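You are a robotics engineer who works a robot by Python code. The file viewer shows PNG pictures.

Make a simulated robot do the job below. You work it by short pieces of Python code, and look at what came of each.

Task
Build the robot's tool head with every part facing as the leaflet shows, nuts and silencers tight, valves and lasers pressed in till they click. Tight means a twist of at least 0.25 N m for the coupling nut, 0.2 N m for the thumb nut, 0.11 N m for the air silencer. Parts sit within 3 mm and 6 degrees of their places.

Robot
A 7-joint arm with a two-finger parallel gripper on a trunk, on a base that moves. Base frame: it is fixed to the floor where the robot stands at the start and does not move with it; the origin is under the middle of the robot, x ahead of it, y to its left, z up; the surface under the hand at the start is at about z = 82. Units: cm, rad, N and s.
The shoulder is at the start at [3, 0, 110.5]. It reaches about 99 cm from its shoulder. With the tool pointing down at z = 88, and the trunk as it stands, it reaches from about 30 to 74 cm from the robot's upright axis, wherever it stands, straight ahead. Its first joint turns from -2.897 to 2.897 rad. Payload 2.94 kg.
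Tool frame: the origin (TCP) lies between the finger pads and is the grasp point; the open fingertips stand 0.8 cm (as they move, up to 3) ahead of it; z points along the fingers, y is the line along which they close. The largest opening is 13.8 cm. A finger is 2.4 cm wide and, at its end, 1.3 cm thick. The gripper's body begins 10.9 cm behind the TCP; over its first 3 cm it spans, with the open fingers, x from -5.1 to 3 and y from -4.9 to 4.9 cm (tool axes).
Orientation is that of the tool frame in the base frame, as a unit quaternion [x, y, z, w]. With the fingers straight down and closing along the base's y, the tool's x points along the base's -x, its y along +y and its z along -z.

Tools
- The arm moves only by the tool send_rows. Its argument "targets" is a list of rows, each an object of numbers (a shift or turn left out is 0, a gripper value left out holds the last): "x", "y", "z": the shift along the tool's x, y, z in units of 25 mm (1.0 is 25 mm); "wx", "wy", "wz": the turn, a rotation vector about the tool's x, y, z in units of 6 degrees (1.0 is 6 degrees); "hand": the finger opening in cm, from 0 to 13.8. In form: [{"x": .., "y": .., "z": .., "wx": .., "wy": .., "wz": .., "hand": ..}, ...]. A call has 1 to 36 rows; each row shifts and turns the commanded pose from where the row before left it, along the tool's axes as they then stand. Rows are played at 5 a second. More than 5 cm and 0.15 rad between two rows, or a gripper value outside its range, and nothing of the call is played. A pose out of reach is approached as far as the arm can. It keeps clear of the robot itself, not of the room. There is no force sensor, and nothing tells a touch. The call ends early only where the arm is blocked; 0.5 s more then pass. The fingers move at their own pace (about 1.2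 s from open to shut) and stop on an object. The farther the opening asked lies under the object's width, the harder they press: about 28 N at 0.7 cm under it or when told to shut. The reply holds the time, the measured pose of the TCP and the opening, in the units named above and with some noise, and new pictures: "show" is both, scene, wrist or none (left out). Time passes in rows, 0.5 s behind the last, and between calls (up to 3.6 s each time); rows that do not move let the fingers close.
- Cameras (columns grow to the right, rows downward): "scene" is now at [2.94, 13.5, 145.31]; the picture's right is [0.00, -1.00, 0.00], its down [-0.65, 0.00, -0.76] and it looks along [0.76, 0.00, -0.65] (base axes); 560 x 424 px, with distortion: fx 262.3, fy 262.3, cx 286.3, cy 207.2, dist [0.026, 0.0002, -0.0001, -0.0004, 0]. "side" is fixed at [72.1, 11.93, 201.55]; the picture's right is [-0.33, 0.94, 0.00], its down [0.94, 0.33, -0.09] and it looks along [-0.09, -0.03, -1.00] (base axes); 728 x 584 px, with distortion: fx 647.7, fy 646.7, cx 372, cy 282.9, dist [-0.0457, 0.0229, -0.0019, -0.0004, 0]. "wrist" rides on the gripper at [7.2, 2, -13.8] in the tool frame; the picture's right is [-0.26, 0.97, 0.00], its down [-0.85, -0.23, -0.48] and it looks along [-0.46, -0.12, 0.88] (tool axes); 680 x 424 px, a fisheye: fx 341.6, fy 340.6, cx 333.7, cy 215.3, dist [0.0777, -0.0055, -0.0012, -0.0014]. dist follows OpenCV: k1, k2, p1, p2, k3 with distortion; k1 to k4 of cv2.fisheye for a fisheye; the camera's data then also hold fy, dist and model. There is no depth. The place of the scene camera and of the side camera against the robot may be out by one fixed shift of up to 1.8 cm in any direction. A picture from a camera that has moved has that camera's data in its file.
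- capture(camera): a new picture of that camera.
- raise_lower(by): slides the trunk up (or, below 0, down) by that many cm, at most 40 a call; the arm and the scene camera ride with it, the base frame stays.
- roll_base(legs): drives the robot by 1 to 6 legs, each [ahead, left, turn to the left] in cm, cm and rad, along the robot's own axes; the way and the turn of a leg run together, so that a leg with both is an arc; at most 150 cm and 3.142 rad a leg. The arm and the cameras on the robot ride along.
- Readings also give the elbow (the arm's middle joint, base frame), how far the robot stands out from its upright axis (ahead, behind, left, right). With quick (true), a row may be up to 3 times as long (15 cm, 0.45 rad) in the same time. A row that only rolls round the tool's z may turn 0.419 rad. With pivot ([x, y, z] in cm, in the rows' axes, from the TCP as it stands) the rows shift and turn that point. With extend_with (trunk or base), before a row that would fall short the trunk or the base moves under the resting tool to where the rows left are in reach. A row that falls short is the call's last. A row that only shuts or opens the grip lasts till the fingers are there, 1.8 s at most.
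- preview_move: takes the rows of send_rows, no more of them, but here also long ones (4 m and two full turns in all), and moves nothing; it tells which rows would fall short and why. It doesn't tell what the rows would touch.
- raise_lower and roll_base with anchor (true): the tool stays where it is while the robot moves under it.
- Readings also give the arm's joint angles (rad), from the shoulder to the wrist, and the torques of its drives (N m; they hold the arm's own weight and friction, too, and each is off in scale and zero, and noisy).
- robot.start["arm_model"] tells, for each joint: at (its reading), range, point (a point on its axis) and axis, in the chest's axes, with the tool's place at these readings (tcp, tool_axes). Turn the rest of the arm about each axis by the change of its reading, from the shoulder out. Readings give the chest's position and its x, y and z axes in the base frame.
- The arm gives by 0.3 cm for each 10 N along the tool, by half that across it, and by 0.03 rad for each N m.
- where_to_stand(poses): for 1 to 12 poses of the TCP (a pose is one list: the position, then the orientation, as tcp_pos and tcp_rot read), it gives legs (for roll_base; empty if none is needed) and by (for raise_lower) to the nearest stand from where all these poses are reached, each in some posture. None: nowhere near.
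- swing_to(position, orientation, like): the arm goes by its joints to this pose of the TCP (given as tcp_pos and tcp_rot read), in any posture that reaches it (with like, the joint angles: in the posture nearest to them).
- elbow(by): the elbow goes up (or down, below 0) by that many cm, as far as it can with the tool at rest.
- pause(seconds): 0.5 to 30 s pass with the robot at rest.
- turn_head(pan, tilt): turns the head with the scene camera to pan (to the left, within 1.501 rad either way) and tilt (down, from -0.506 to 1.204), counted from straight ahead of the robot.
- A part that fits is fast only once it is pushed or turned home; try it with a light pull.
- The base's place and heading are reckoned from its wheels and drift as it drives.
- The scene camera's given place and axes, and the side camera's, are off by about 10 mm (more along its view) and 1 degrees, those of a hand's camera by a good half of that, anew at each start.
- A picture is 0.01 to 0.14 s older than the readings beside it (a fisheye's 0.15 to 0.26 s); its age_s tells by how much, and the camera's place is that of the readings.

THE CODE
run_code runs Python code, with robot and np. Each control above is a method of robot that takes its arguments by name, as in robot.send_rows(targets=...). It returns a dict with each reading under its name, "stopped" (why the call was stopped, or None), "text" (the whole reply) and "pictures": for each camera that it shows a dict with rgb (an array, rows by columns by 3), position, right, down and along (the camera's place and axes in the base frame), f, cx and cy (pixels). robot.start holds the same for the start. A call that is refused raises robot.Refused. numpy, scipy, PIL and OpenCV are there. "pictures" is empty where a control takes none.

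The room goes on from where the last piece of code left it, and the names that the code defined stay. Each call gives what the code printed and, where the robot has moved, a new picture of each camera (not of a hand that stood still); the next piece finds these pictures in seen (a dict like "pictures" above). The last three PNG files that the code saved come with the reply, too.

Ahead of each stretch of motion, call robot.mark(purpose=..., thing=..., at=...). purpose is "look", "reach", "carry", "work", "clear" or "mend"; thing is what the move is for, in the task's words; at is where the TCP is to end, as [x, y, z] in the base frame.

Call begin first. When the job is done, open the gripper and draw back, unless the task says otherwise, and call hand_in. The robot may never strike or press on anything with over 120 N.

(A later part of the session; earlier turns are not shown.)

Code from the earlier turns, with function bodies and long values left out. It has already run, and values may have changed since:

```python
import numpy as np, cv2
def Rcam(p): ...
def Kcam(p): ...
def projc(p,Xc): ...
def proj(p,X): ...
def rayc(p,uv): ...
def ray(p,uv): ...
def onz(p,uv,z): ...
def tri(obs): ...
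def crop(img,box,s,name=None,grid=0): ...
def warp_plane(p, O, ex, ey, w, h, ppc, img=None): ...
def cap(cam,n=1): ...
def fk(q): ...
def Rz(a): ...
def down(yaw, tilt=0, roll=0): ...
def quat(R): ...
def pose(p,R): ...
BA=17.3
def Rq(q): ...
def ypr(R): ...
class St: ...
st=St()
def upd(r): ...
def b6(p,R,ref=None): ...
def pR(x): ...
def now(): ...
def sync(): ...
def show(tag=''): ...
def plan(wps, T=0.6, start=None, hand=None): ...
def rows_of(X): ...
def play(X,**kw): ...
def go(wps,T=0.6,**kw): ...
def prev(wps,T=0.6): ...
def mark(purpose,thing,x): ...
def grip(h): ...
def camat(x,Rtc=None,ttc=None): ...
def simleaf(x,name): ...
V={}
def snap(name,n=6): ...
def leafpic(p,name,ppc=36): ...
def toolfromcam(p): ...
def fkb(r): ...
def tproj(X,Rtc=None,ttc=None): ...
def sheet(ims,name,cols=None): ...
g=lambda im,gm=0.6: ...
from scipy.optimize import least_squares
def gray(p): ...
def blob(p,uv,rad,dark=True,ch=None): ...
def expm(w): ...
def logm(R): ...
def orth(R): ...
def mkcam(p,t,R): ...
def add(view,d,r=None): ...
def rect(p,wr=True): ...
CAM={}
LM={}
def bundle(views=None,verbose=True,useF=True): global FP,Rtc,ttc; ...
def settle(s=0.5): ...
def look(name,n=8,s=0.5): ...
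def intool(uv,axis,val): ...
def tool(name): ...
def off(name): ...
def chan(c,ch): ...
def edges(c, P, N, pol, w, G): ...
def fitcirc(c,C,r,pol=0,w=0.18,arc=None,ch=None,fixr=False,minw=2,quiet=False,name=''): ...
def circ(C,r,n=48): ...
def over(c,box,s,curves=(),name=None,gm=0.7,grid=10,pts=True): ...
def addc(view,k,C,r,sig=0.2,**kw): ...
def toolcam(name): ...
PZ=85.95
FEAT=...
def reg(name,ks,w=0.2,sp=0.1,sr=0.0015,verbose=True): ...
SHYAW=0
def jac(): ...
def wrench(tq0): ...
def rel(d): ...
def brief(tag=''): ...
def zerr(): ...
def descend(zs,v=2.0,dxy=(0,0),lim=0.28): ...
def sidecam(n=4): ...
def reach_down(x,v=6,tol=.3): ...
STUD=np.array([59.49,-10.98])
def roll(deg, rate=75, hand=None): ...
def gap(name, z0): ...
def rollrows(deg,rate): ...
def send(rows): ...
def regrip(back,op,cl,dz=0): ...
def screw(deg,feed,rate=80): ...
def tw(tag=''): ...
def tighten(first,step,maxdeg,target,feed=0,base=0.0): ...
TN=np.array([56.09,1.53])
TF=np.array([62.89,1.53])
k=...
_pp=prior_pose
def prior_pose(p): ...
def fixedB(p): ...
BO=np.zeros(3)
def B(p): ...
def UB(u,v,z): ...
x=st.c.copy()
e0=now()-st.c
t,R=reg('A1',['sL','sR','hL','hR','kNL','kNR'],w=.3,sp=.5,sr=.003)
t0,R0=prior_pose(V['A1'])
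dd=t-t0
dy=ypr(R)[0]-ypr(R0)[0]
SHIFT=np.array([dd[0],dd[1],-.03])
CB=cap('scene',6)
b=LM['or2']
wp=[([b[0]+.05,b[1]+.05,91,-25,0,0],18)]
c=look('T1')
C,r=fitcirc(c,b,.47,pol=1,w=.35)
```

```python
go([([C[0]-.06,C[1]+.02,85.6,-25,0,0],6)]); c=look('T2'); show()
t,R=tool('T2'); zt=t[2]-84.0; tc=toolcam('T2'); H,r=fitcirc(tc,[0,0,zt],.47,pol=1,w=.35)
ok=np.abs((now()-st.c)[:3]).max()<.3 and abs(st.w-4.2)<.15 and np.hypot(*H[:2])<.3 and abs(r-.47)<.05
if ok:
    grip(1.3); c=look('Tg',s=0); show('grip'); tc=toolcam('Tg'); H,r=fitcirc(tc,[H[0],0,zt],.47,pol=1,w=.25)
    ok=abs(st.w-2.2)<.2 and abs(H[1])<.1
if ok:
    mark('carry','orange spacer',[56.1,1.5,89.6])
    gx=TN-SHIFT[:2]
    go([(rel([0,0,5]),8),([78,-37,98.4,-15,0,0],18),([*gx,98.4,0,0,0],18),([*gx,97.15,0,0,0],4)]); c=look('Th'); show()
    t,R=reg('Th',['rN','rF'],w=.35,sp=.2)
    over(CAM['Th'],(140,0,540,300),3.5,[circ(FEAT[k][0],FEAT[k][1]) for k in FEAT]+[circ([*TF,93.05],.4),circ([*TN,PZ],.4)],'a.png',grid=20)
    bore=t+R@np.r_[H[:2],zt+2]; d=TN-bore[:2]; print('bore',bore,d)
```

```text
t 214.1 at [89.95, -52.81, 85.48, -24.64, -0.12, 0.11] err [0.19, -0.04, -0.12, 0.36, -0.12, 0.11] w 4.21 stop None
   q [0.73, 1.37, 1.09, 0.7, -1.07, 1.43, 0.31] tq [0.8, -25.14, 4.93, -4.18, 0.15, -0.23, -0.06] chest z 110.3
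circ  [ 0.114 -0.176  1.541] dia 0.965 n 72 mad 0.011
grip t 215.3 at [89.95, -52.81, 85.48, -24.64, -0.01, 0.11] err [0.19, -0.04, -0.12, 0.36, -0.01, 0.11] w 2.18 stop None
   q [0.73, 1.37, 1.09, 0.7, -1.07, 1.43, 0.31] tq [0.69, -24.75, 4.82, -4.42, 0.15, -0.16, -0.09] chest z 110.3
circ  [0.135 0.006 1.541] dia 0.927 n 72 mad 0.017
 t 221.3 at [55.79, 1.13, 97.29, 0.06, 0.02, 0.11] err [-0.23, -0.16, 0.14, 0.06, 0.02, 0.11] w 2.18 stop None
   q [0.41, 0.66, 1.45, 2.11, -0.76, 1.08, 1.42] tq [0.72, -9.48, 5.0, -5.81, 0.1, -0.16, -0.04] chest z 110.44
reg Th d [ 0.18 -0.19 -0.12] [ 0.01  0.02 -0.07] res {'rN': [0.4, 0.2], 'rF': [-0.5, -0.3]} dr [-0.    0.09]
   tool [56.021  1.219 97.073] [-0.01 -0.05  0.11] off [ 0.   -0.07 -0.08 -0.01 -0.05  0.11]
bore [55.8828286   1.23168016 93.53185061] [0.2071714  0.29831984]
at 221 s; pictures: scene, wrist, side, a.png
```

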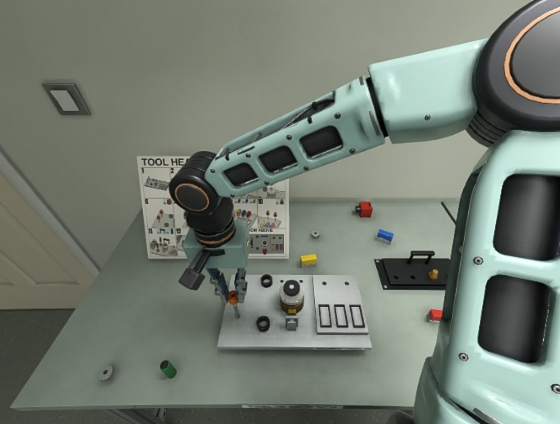

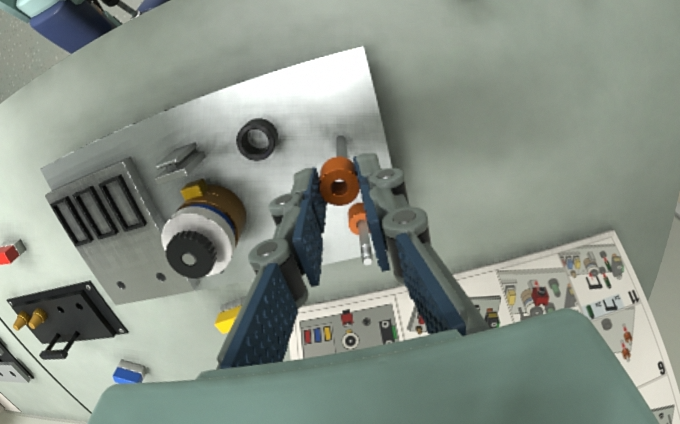

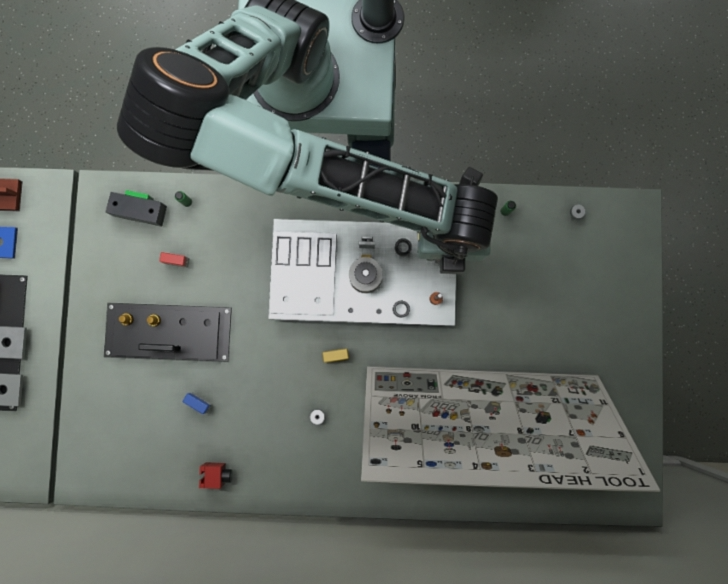

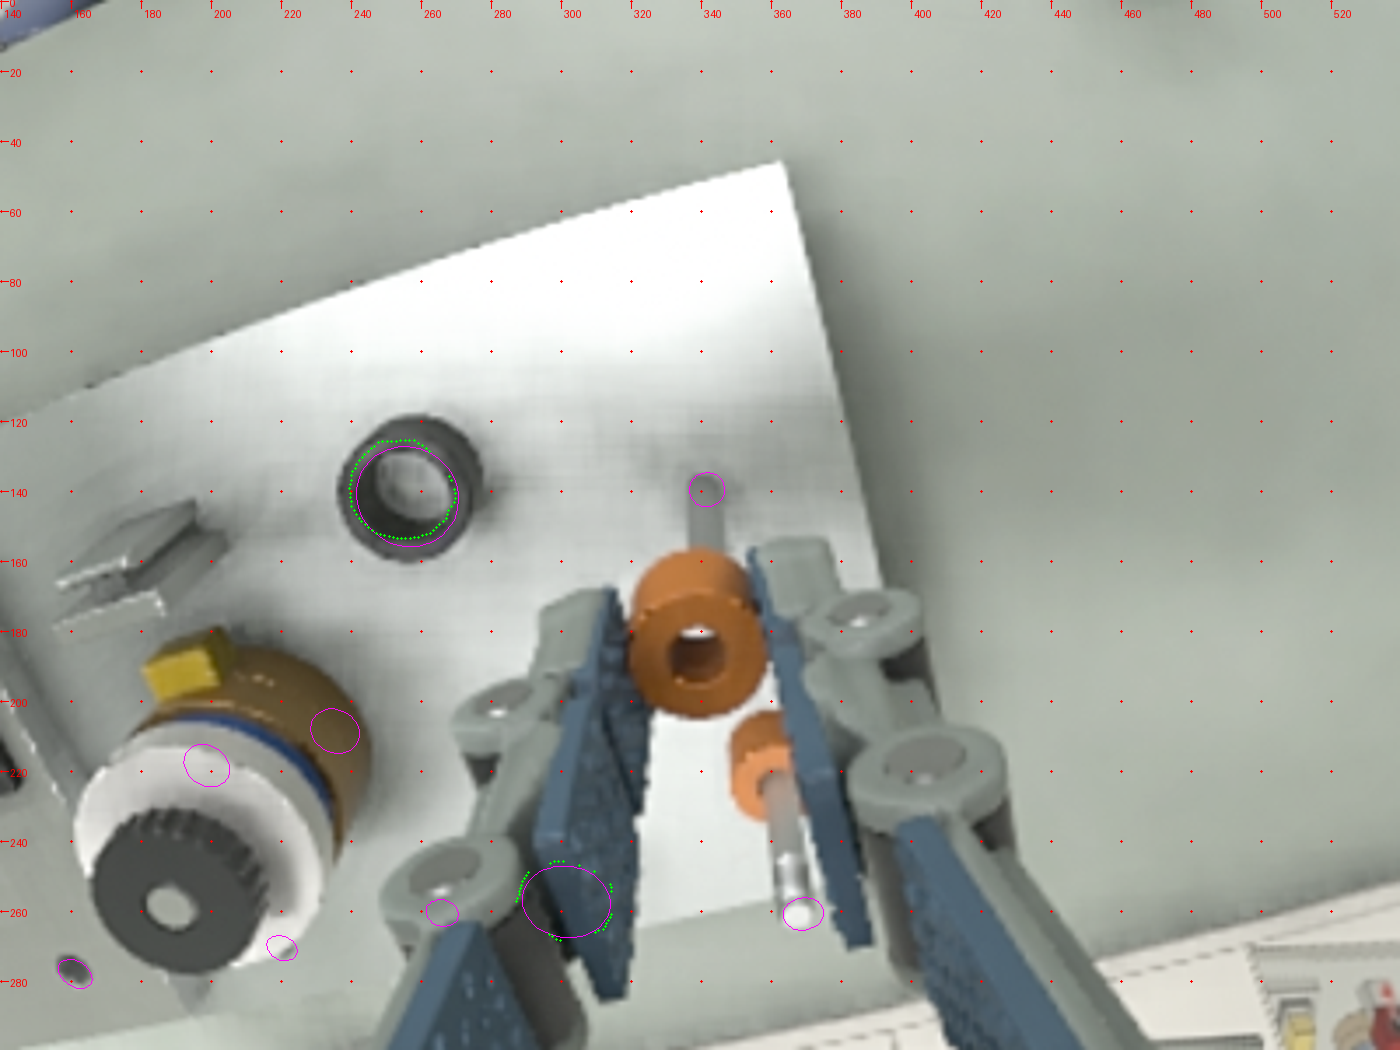

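```python
def reg(name,ks,w=0.2,sp=0.12,sr=0.0015,verbose=True,pts=()):
    t0,R0=prior_pose(V[name]); t0=t0+SHIFT; R0=Rz(SHYAW)@R0
    def cam(x):
        R=expm(x[3:])@R0; return mkcam(V[name],t0+x[:3]+R@ttc,R@Rtc)
    c=cam(np.zeros(6)); PX=[p for p,u in pts]; PU=[u for p,u in pts]
    def solve(X,U,sg): return least_squares(lambda x:np.r_[x[:3]/[sp,sp,.07],x[3:]/sr,((proj(cam(x),X)-U)/np.array(sg)[:,None]).ravel()],np.zeros(6),loss='soft_l1',f_scale=2)
    if pts: c=cam(solve(PX,PU,[.4]*len(PX)).x)
    for it in range(2):
        X=[];U=[];S=[]
        for k in ks:
            f=FEAT[k]; C,r=fitcirc(c,f[0],f[1],pol=f[2],w=w if it==0 else .14,quiet=True,**(f[3] if len(f)>3 else {}))
            X.append(f[0]);U.append(proj(c,C)[0]);S.append(r-f[1])
        q=solve(X+PX,U+PU,[.25]*len(X)+[.4]*len(PX))
        ov=c.get('ov',[]); c=cam(q.x); c['ov']=ov[-len(ks):] if ks else []; CAM[name]=c
    if verbose: print('reg',name,'d',q.x[:3].round(2),np.degrees(q.x[3:]).round(2),'res',(proj(c,X+PX)-np.array(U+PU)).round(1).tolist(),'dr',np.round(S,2))
    t,R=tool(name)
    if verbose: print('   tool',t.round(3),ypr(R).round(2),'off',off(name).round(2))
    return t,R
PT=dict(TN=[*TN,93.05],TF=[*TF,93.05],TNb=[*TN,PZ],TFb=[*TF,PZ],C=[*STUD,93.0],cNL=[49.45,5.02,PZ])
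t,R=reg('Th',['rN','sL','sR'],w=.15,sp=.2,pts=[(PT['TNb'],(341.3,140)),(PT['TF'],(367.6,261)),(PT['C'],(188.8,258)),(PT['cNL'],(363.5,44.8))])
bore=t+R@np.r_[H[:2],zt+2]; d=TN-bore[:2]; print('bore',bore,d)
over(CAM['Th'],(220,30,420,280),5,[circ(FEAT[k][0],FEAT[k][1]) for k in FEAT]+[circ([*TF,93.05],.4),circ([*TN,PZ],.4),circ([*TN,93.05],.4),circ(bore,.47),circ(t+R@H,.47),circ(t+R@H,1.1)],'a.png')
```

```text
reg Th d [ 0.13 -0.11  0.  ] [-0.08 -0.01  0.19] res [[0.1, 0.0], [0.1, 0.1], [0.0, 0.1], [-0.5, -0.4], [0.0, -0.6], [-0.3, 0.3], [0.1, 0.1]] dr [-0.   -0.   -0.02]
   tool [55.979  1.298 97.194] [ 0.25 -0.01  0.02] off [-0.04  0.    0.04  0.25 -0.01  0.02]
bore [55.8434695   1.30467997 93.65276413] [0.2465305  0.22532003]
at 221 s; pictures: a.png
```

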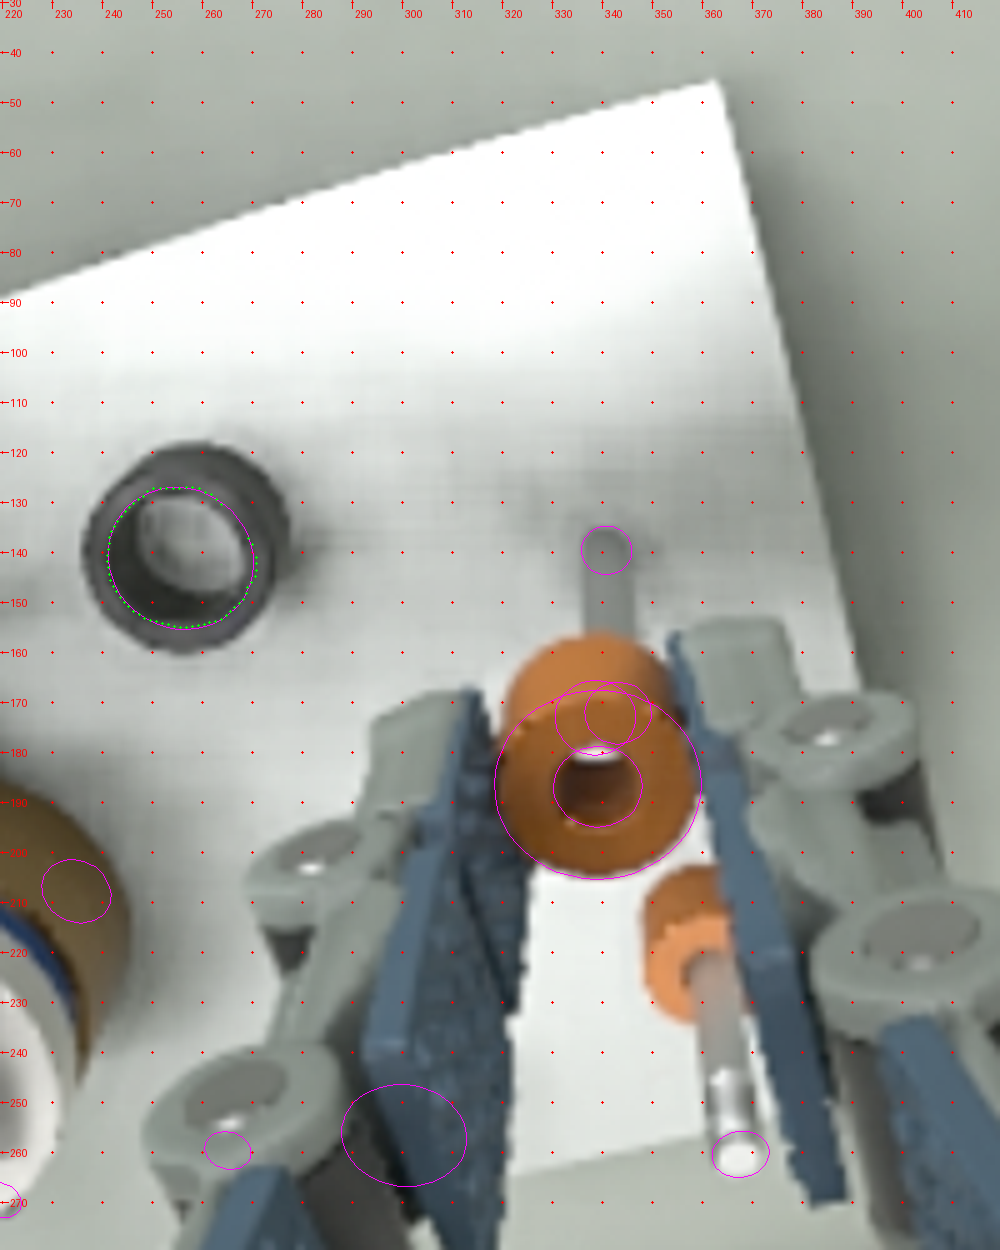

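```python
SHIFT=np.array([.15,.17,-.03]); SHYAW=.17
TQ0=st.tq.copy()
k=descend([95.9],dxy=d,lim=.42)
if k is None: k=descend([89.2],v=5)
c=look('Tk'); t,R=reg('Tk',['rN'],w=.2)
sheet([over(CAM['side'],(100,182,200,232),9),over(CAM['A1'],(5,0,145,100),6),over(CAM['D2g'],(85,270,200,390),6),over(CAM['S2'],(365,265,455,355),7)],'a.png',2)
```

```text
z95.9 at [56.22, 1.43, 95.91, 0.19] err [-0.05, -0.09, 0.01, 0.19, 0.23, -0.03] w 2.18 F [-1.1, -0.3, -1.0, 0.1, -0.2, 0.0] tq7 -0.09 
z89.2 at [56.2, 1.47, 89.56, 0.08] err [-0.07, -0.04, 0.36, 0.08, 0.02, 0.11] w 2.18 F [2.6, 5.9, -0.1, -1.3, 2.3, 0.3] tq7 -0.06 
reg Tk d [-0.12 -0.02 -0.01] [ 0.    0.   -0.01] res [[-0.0, -0.0]] dr [-0.06]
   tool [56.255  1.6   89.514] [ 0.27 -0.    0.11] off [-0.01  0.08  0.31  0.27 -0.    0.11]
at 225 s; pictures: scene, wrist, side, a.png
```

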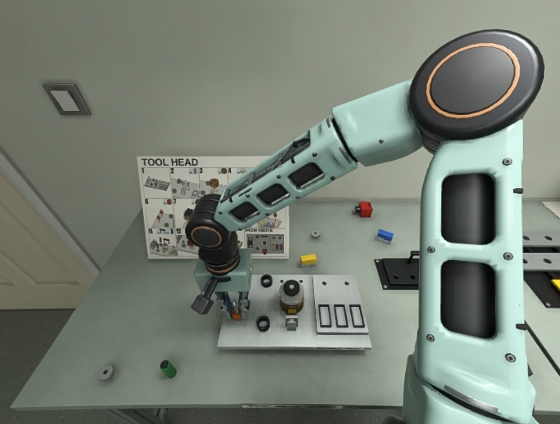

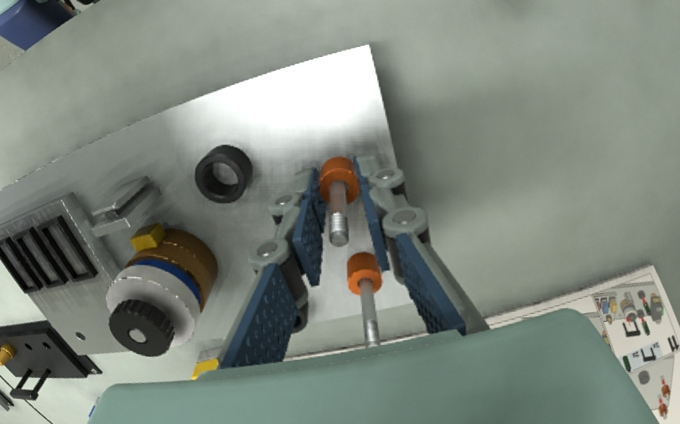

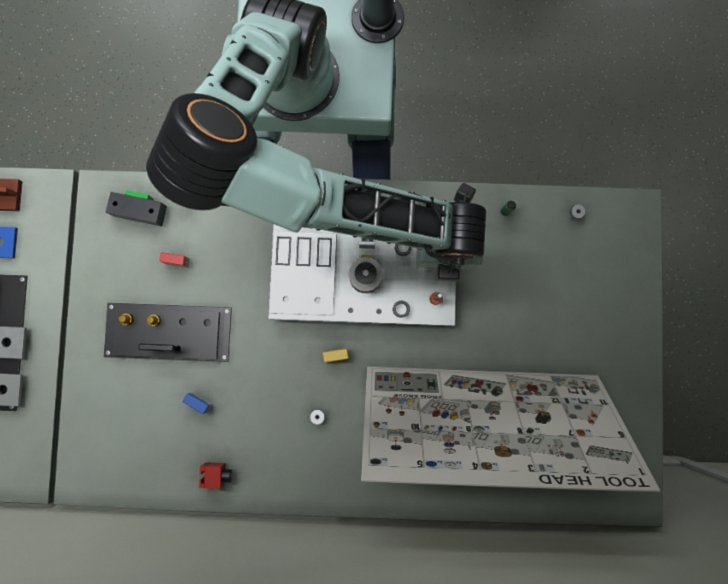

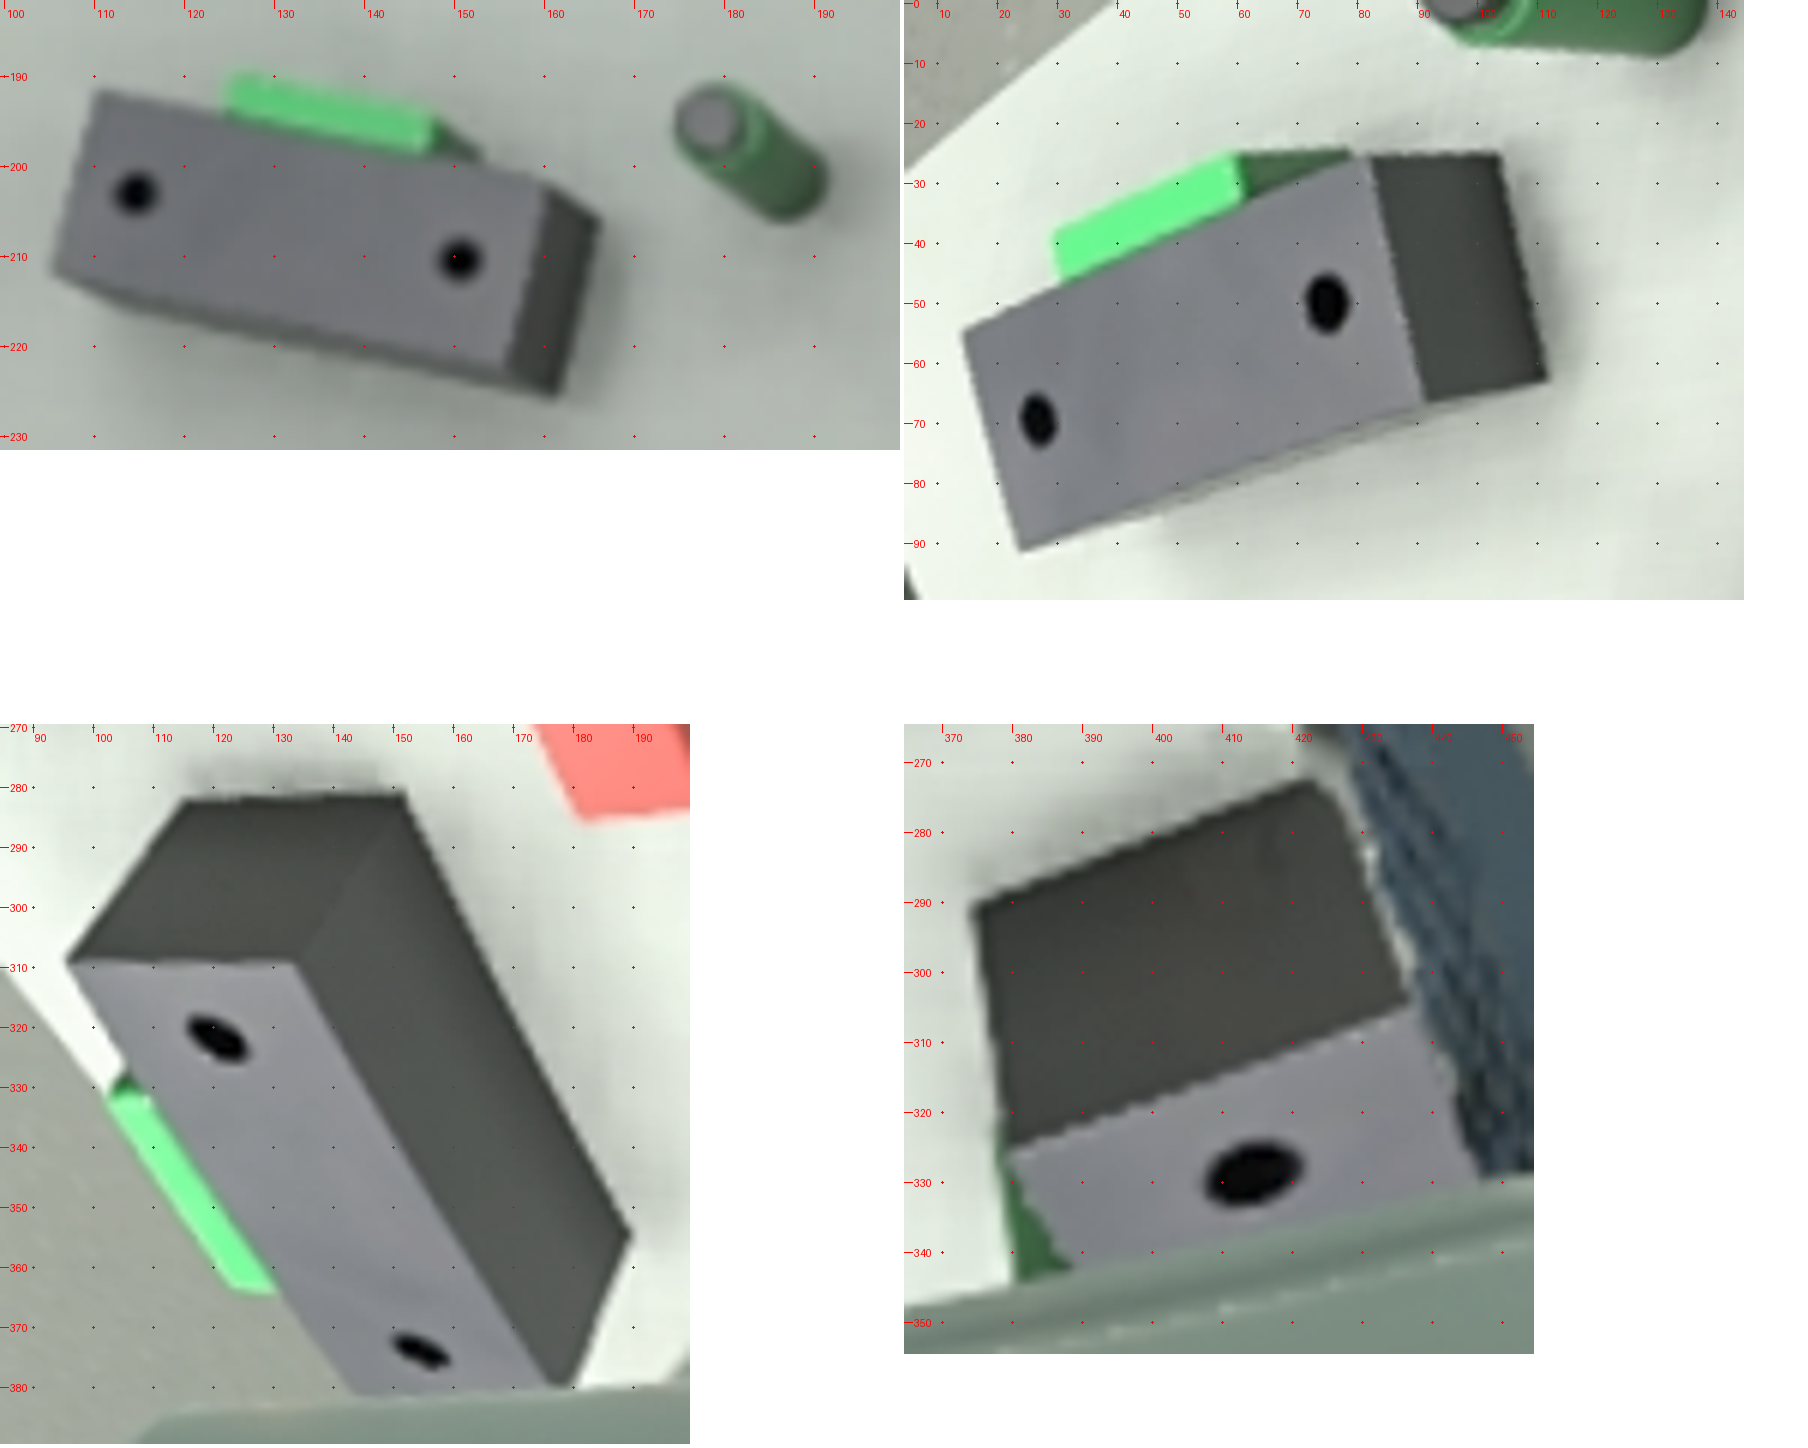

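```python
h1=tri([(CAM['side'],(150.6,210.3)),(CAM['A1'],(75,50)),(CAM['D2g'],(120.7,321.8))]); h2=tri([(CAM['side'],(114.6,202.9)),(CAM['A1'],(26.8,69.5)),(CAM['D2g'],(154.7,373.8))]); print(h1,h2)
m=(h1[0]+h2[0])/2; ax=h1[0]-h2[0]; yw=np.degrees(np.arctan2(ax[1],ax[0])); print(m,yw,np.linalg.norm(ax))
print(onz(CAM['A1'],[(82,25),(91.3,66.5),(23.5,91.3),(14,54.3),(59.5,24.5),(29,38)],m[2]).round(2))
nrm=np.array([-np.sin(np.radians(yw)),np.cos(np.radians(yw))]); gc=m[:2]+nrm*.4; print(gc)
mark('clear','orange spacer',[56.2,1.5,97])
x=st.c.copy()
go([(rel([0,0,.3]),1.5,4.0),(np.r_[x[:2],97.8,0,0,0],12)],T=0.4)
wp=[([58,-22,98,30,0,0],20,7.4),([gc[0],gc[1],93.5,yw,0,0],18)]
prev(wp)
mark('reach','sensor block',[gc[0],gc[1],86.3])
go(wp); c=look('E1'); show()
over(c,(200,30,480,280),5,[circ(h1[0],.47),circ(h2[0],.47)],'a.png')
```

```text
(array([ 48.80881411, -50.30735083,  85.57999059]), [array([0.2, 0.1]), array([-0.2, -0.2]), array([0.2, 0.1])]) (array([ 47.67331078, -57.0327247 ,  85.54333569]), [array([0.1, 0.1]), array([-0.3, -0.2]), array([0.2, 0. ])])
[ 48.24106244 -53.67003776  85.56166314] 80.41663616188117 6.820657242078145
[[ 47.14 -48.58  85.56]
 [ 50.98 -49.26  85.56]
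 [ 49.4  -58.65  85.56]
 [ 45.53 -57.93  85.56]
 [ 45.88 -50.97  85.56]
 [ 45.14 -55.16  85.56]]
[ 47.84664468 -53.60344478]
19 rows: every row is in reach
 t 231.9 at [47.84, -53.72, 93.52, 80.57, 0.24, -0.1] err [-0.01, -0.11, 0.02, 0.15, 0.24, -0.1] w 7.4 stop None
   q [2.06, 1.43, 1.81, 2.22, -1.31, 1.67, -1.22] tq [0.33, -12.74, 7.43, -1.56, 0.09, -0.25, -0.06] chest z 110.29
at 232 s; pictures: scene, wrist, side, a.png
```

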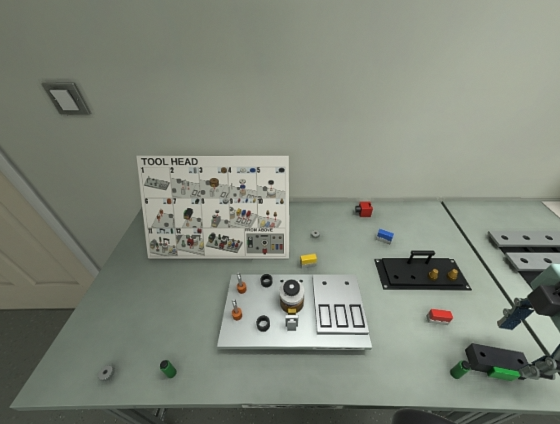

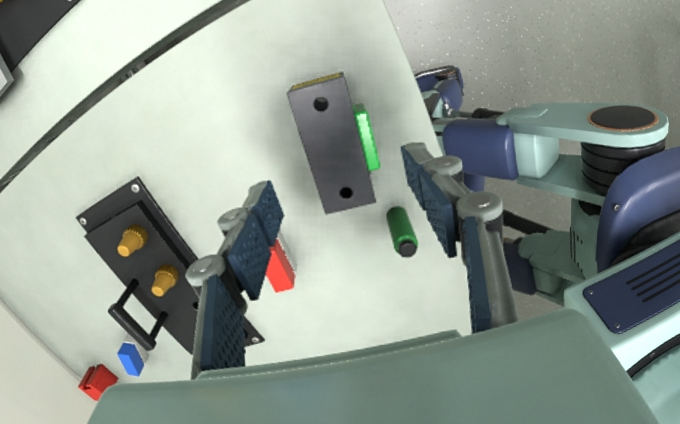

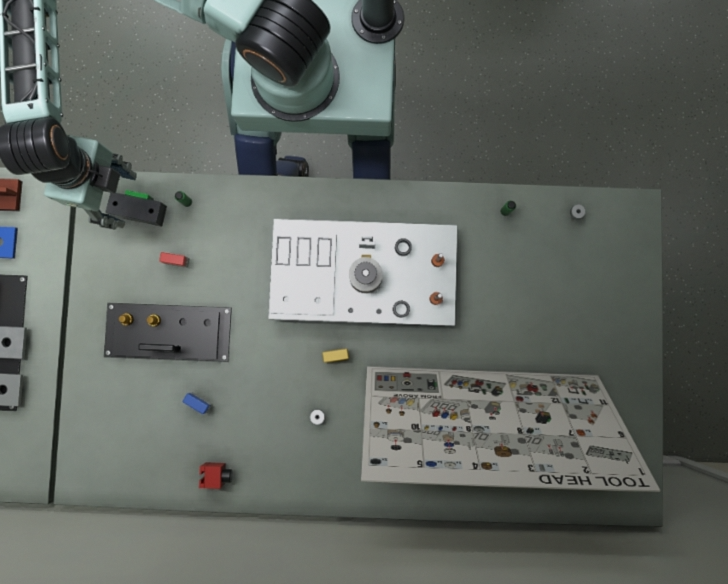

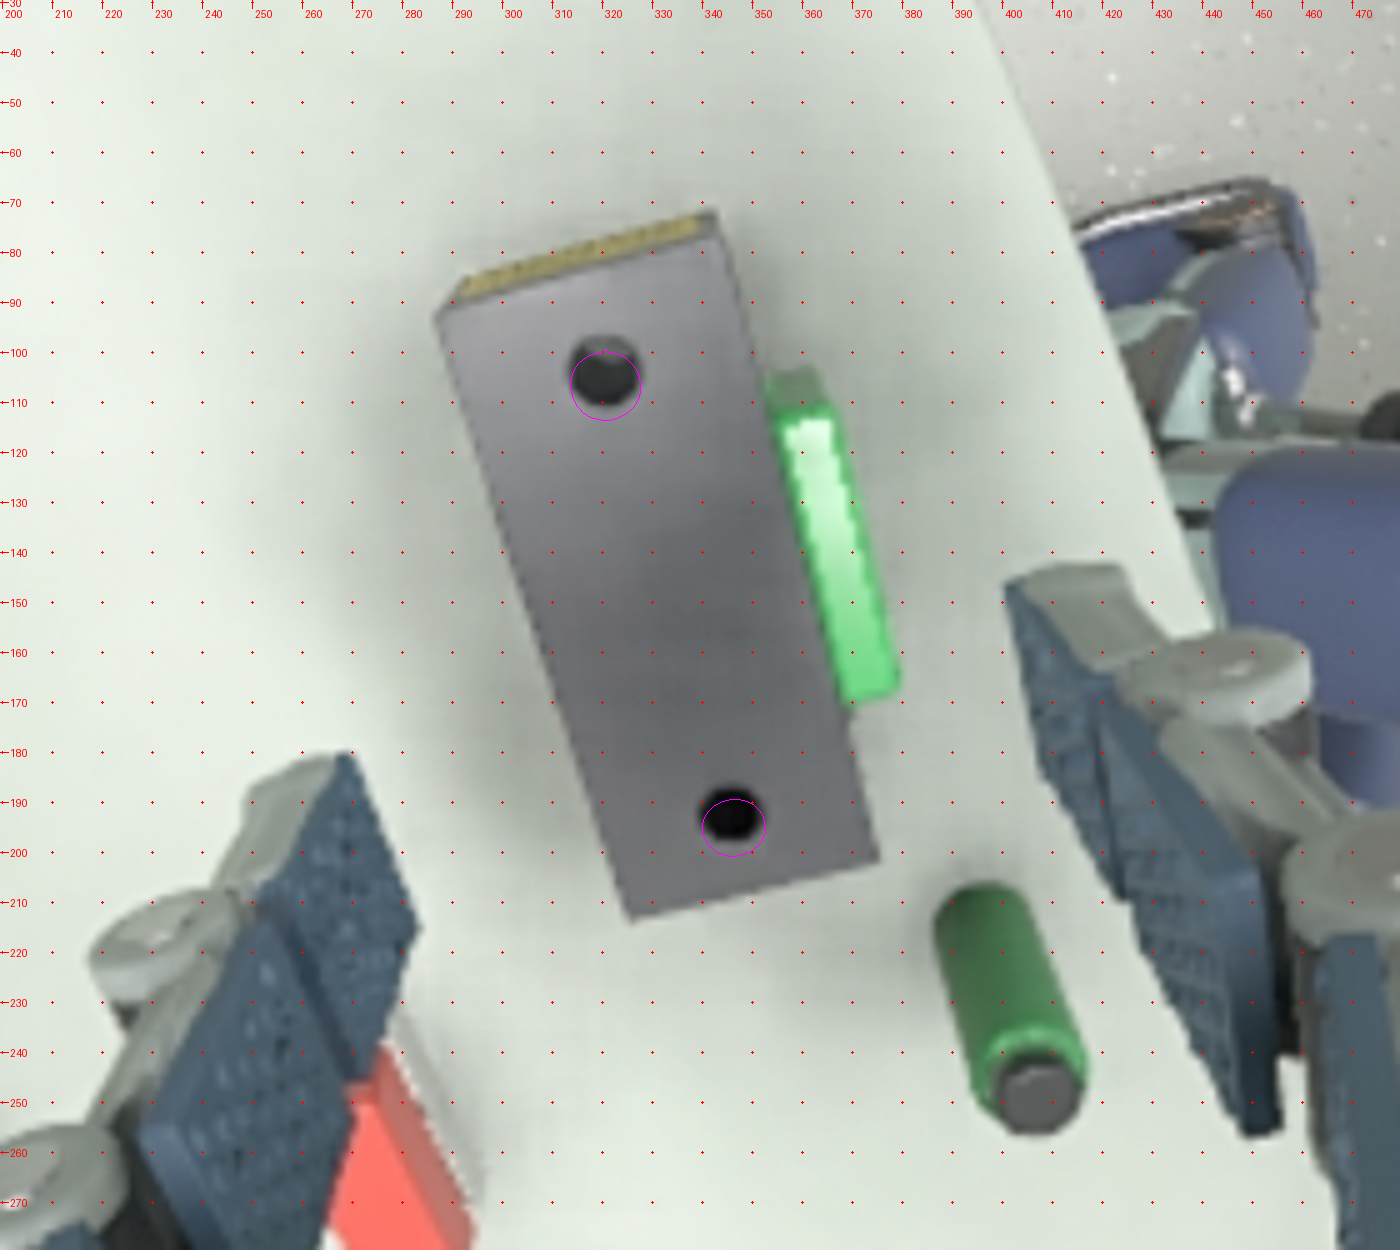

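```python
c=CAM['E1']
A,_=fitcirc(c,onz(c,(346,192.3),85.6),.48,pol=1); Bb,_=fitcirc(c,onz(c,(320.7,103.5),85.6),.48,pol=1)
m=(A+Bb)/2; ax=A-Bb; yw=np.degrees(np.arctan2(ax[1],ax[0])); nrm=np.array([-np.sin(np.radians(yw)),np.cos(np.radians(yw))]); gc=m[:2]+nrm*.4; o=off('E1'); print(m,yw,np.linalg.norm(ax),o.round(2))
go([([gc[0]-o[0]*.7,gc[1]-o[1]*.7,86.2,yw-.2,0,0],6)]); c=look('E2'); show(); print(B(st.r['elbow']))
t,R=tool('E2'); zt=t[2]-85.6; tc=toolcam('E2')
HA,r=fitcirc(tc,[-3.4,-.4,zt],.48,pol=1,w=.35); HB,r=fitcirc(tc,[3.4,-.4,zt],.48,pol=1,w=.35)
ok=np.abs((now()-st.c)[:3]).max()<.3 and abs(st.w-7.4)<.15 and abs(HA[1]+.4)<.35 and abs(HA[1]-HB[1])<.2
if ok:
    grip(3.9); c=look('Eg',s=0); show('grip'); tc=toolcam('Eg'); HA,r=fitcirc(tc,HA,.48,pol=1,w=.3); HB,r=fitcirc(tc,HB,.48,pol=1,w=.3)
over(tc,(200,60,480,310),5,[circ(HA,.48),circ(HB,.48)],'a.png')
```

```text
circ  [ 48.755 -50.528  85.6  ] dia 0.926 n 72 mad 0.012
circ  [ 47.581 -57.238  85.6  ] dia 0.991 n 72 mad 0.008
[ 48.16791044 -53.88304629  85.6       ] 80.07846699145902 6.8118137047389 [ 0.09 -0.05  0.    0.14  0.22 -0.07]
 t 234.5 at [47.69, -54.02, 86.17, 80.08, 0.32, -0.02] err [-0.02, -0.24, -0.03, 0.2, 0.32, -0.02] w 7.4 stop None
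   q [2.07, 1.52, 1.63, 2.26, -1.5, 1.58, -1.21] tq [0.78, -13.38, 7.95, -0.74, 0.11, -0.15, -0.07] chest z 110.79
[ 12.73840778 -57.22698548 112.47      ]
circ  [-3.536 -0.318  0.597] dia 0.927 n 72 mad 0.01
circ  [ 3.258 -0.334  0.597] dia 0.979 n 72 mad 0.008
grip t 235.3 at [47.67, -54.02, 86.18, 80.08, 0.33, 0.14] err [-0.04, -0.24, -0.02, 0.2, 0.33, 0.14] w 4.9 stop None
   q [2.07, 1.52, 1.63, 2.26, -1.49, 1.58, -1.21] tq [0.81, -12.66, 7.74, -1.22, 0.19, -0.33, -0.08] chest z 110.79
circ  [-3.512 -0.457  0.597] dia 0.939 n 72 mad 0.006
circ  [ 3.271 -0.445  0.597] dia 0.971 n 72 mad 0.005
at 235 s; pictures: scene, wrist, side, a.png
```

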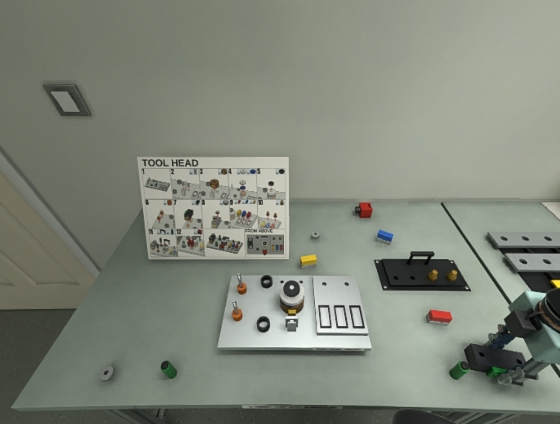

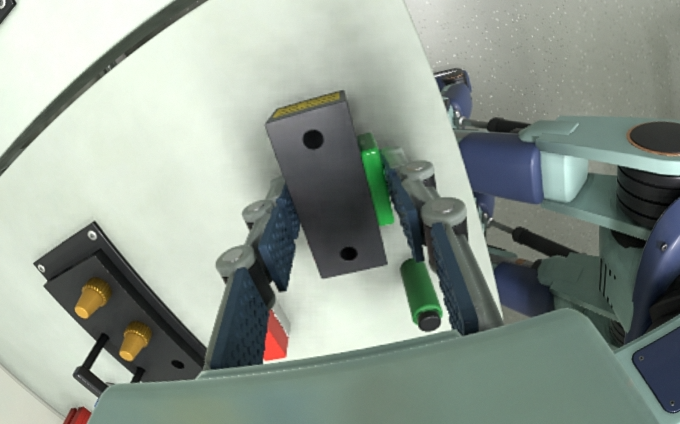

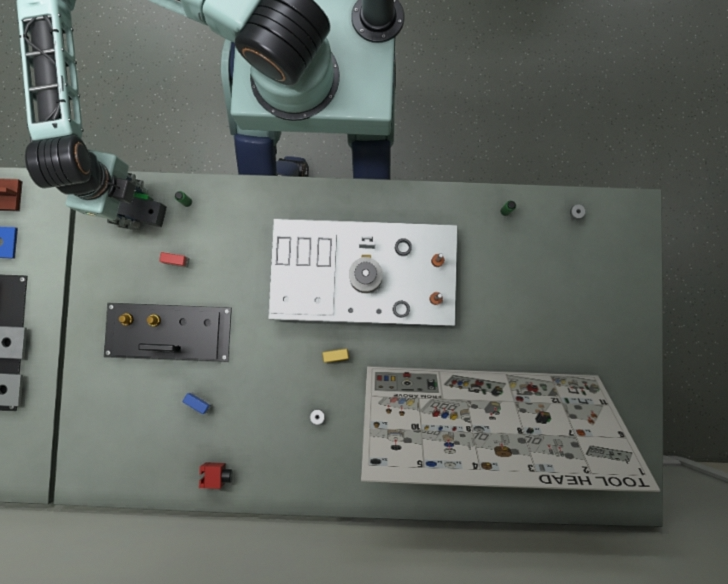

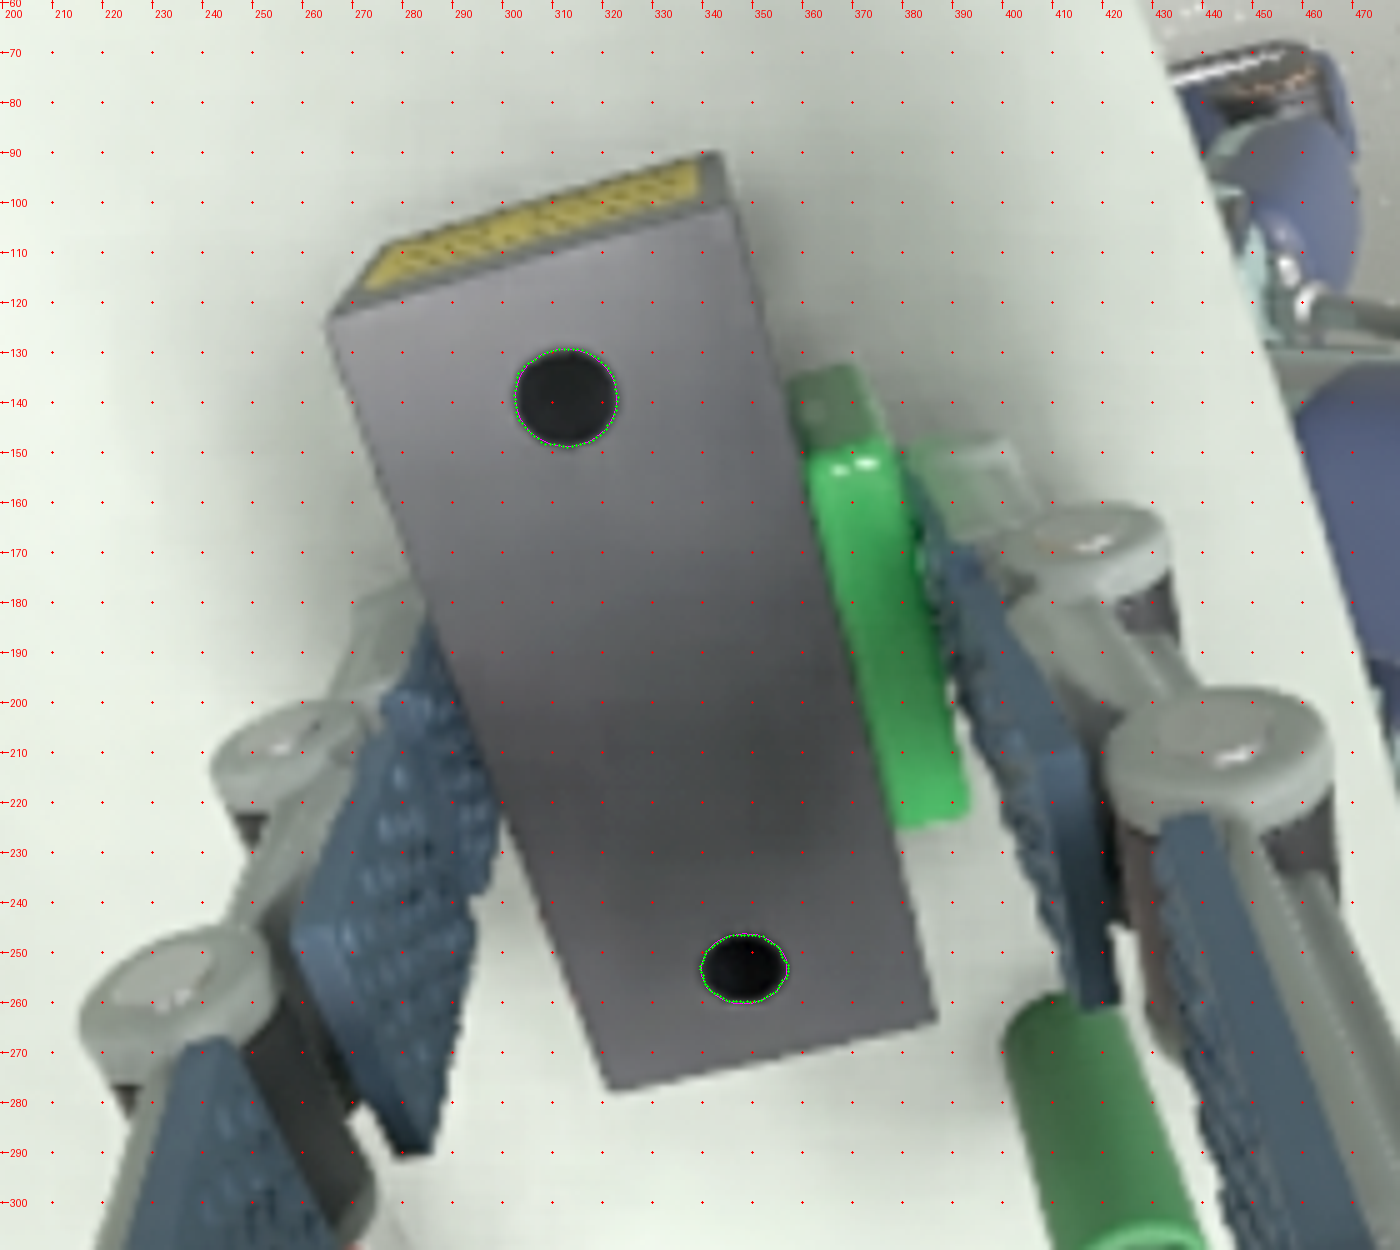

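```python
mark('carry','sensor block',[59.4,2,92.1])
go([(rel([0,0,7]),9),([55,-36,99.2,55,0,0],16),([59.4,2.0,99.2,-.3,0,0],18),([59.4,2.0,97.8,-.3,0,0],4)]); c=look('Eh'); show()
tc=toolcam('Eh'); HA,r=fitcirc(tc,HA,.48,pol=1,w=.2); HB,r=fitcirc(tc,HB,.48,pol=1,w=.2)
over(CAM['Eh'],(40,0,480,330),3.3,[circ(FEAT[k][0],FEAT[k][1]) for k in FEAT]+[circ([*TN,87.95],1.1)],'a.png',grid=20)
```

```text
t 241.3 at [59.37, 1.93, 97.78, -0.05, 0.11, -0.02] err [-0.03, -0.07, -0.02, 0.25, 0.11, -0.02] w 4.9 stop None
   q [0.34, 0.61, 1.31, 2.01, -0.69, 1.07, 1.29] tq [0.78, -10.94, 5.23, -6.4, 0.17, -0.17, -0.05] chest z 110.65
circ  [-3.513 -0.464  0.597] dia 0.951 n 72 mad 0.009
circ  [ 3.272 -0.444  0.597] dia 0.997 n 72 mad 0.008
at 241 s; pictures: scene, wrist, side, a.png
```

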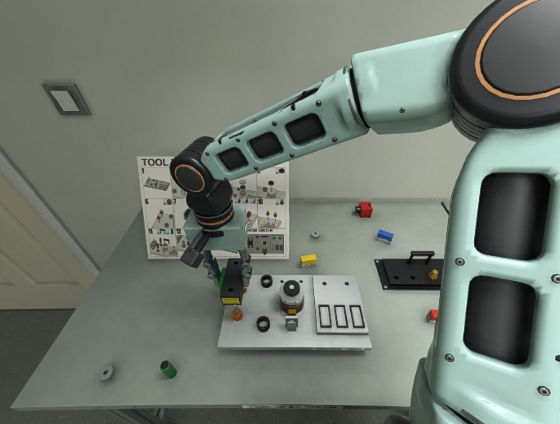

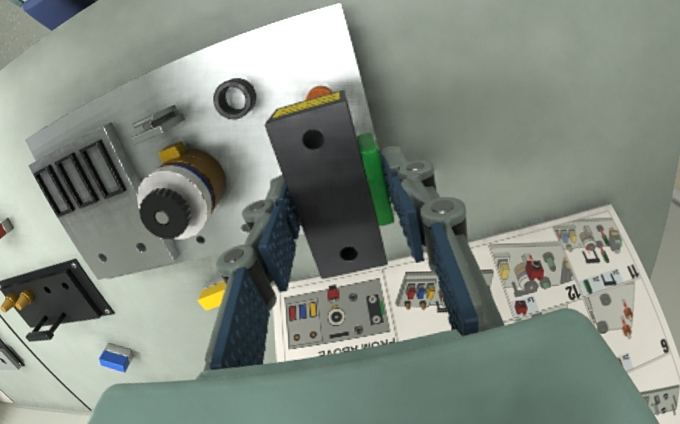

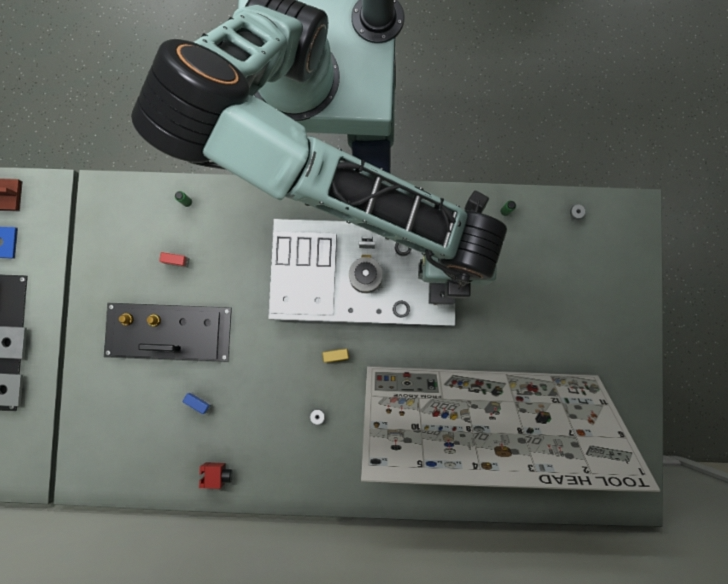

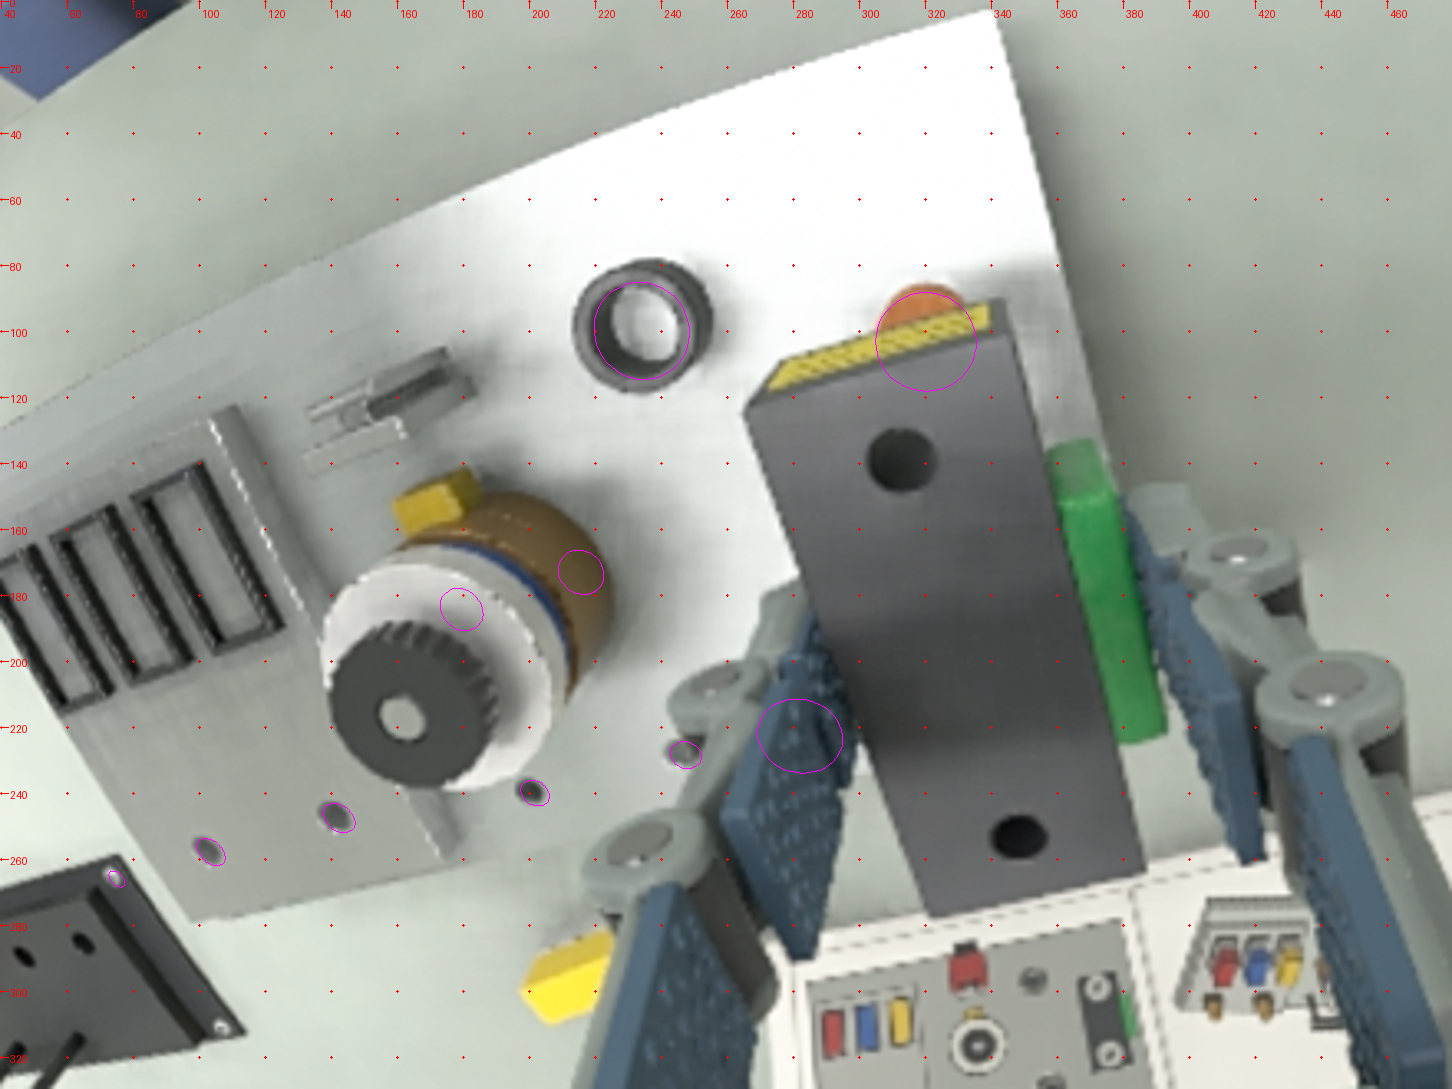

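```python
t,R=reg('Eh',['rN','hR','sL','sR'],w=.16,pts=[(PT['C'],(161.7,217)),(PT['cNL'],(341.3,1.5))])
a=t+R@np.r_[HA[:2],4.2]; b=t+R@np.r_[HB[:2],4.2]; d=(TF+TN)/2-(a+b)[:2]/2; dyaw=-np.degrees(np.arctan2(a[1]-b[1],a[0]-b[0])); print(a,b,d,dyaw)
if np.hypot(*d)<.3 and abs(dyaw)<1.2:
    TQ0=st.tq.copy()
    x=rel([d[0],d[1],-.15,dyaw]); y=x.copy(); y[2]=96.65
    go([(x,2),(y,2)],T=.2); brief()
    if zerr()<.38: descend([91.8],v=4)
    c=look('Ek'); t,R=reg('Ek',['rN'],w=.16)
    over(toolcam('Ek'),(200,60,480,310),5,[circ(HA,.48),circ(HB,.48)],'a.png')
```

```text
reg Eh d [-0.11 -0.05 -0.  ] [-0.04 -0.03  0.  ] res [[0.2, -0.1], [0.2, 0.2], [-0.0, 0.1], [-0.2, -0.2], [-0.1, -0.2], [-0.6, 0.1]] dr [ 0.   -0.02 -0.   -0.02]
   tool [59.455  2.064 97.783] [ 0.1   0.12 -0.08] off [ 0.06  0.06 -0.02  0.4   0.12 -0.08]
[62.97787435  1.60098314 93.59082403] [56.192381    1.60840395 93.57671927] [-0.09512768 -0.07469354] 0.06266030592401282
 at [59.3, 1.87, 96.66, -0.05] err [-0.01, -0.05, 0.01, 0.19, 0.1, -0.13] w 4.9 F [2.0, 1.4, -0.3, -0.3, 0.9, 0.1] tq7 -0.04 
z91.8 at [59.31, 1.87, 92.24, 0.06] err [0.0, -0.06, 0.44, 0.3, 0.13, 0.1] w 4.9 F [4.4, 1.6, 8.8, -0.3, 2.0, 0.4] tq7 0.01 
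reg Ek d [-0.22  0.07 -0.02] [ 0.01  0.   -0.01] res [[0.0, -0.0]] dr [0.01]
   tool [59.256  2.113 92.246] [ 0.16  0.18 -0.02] off [-0.05  0.19  0.45  0.4   0.18 -0.02]
at 244 s; pictures: scene, wrist, side, a.png
```

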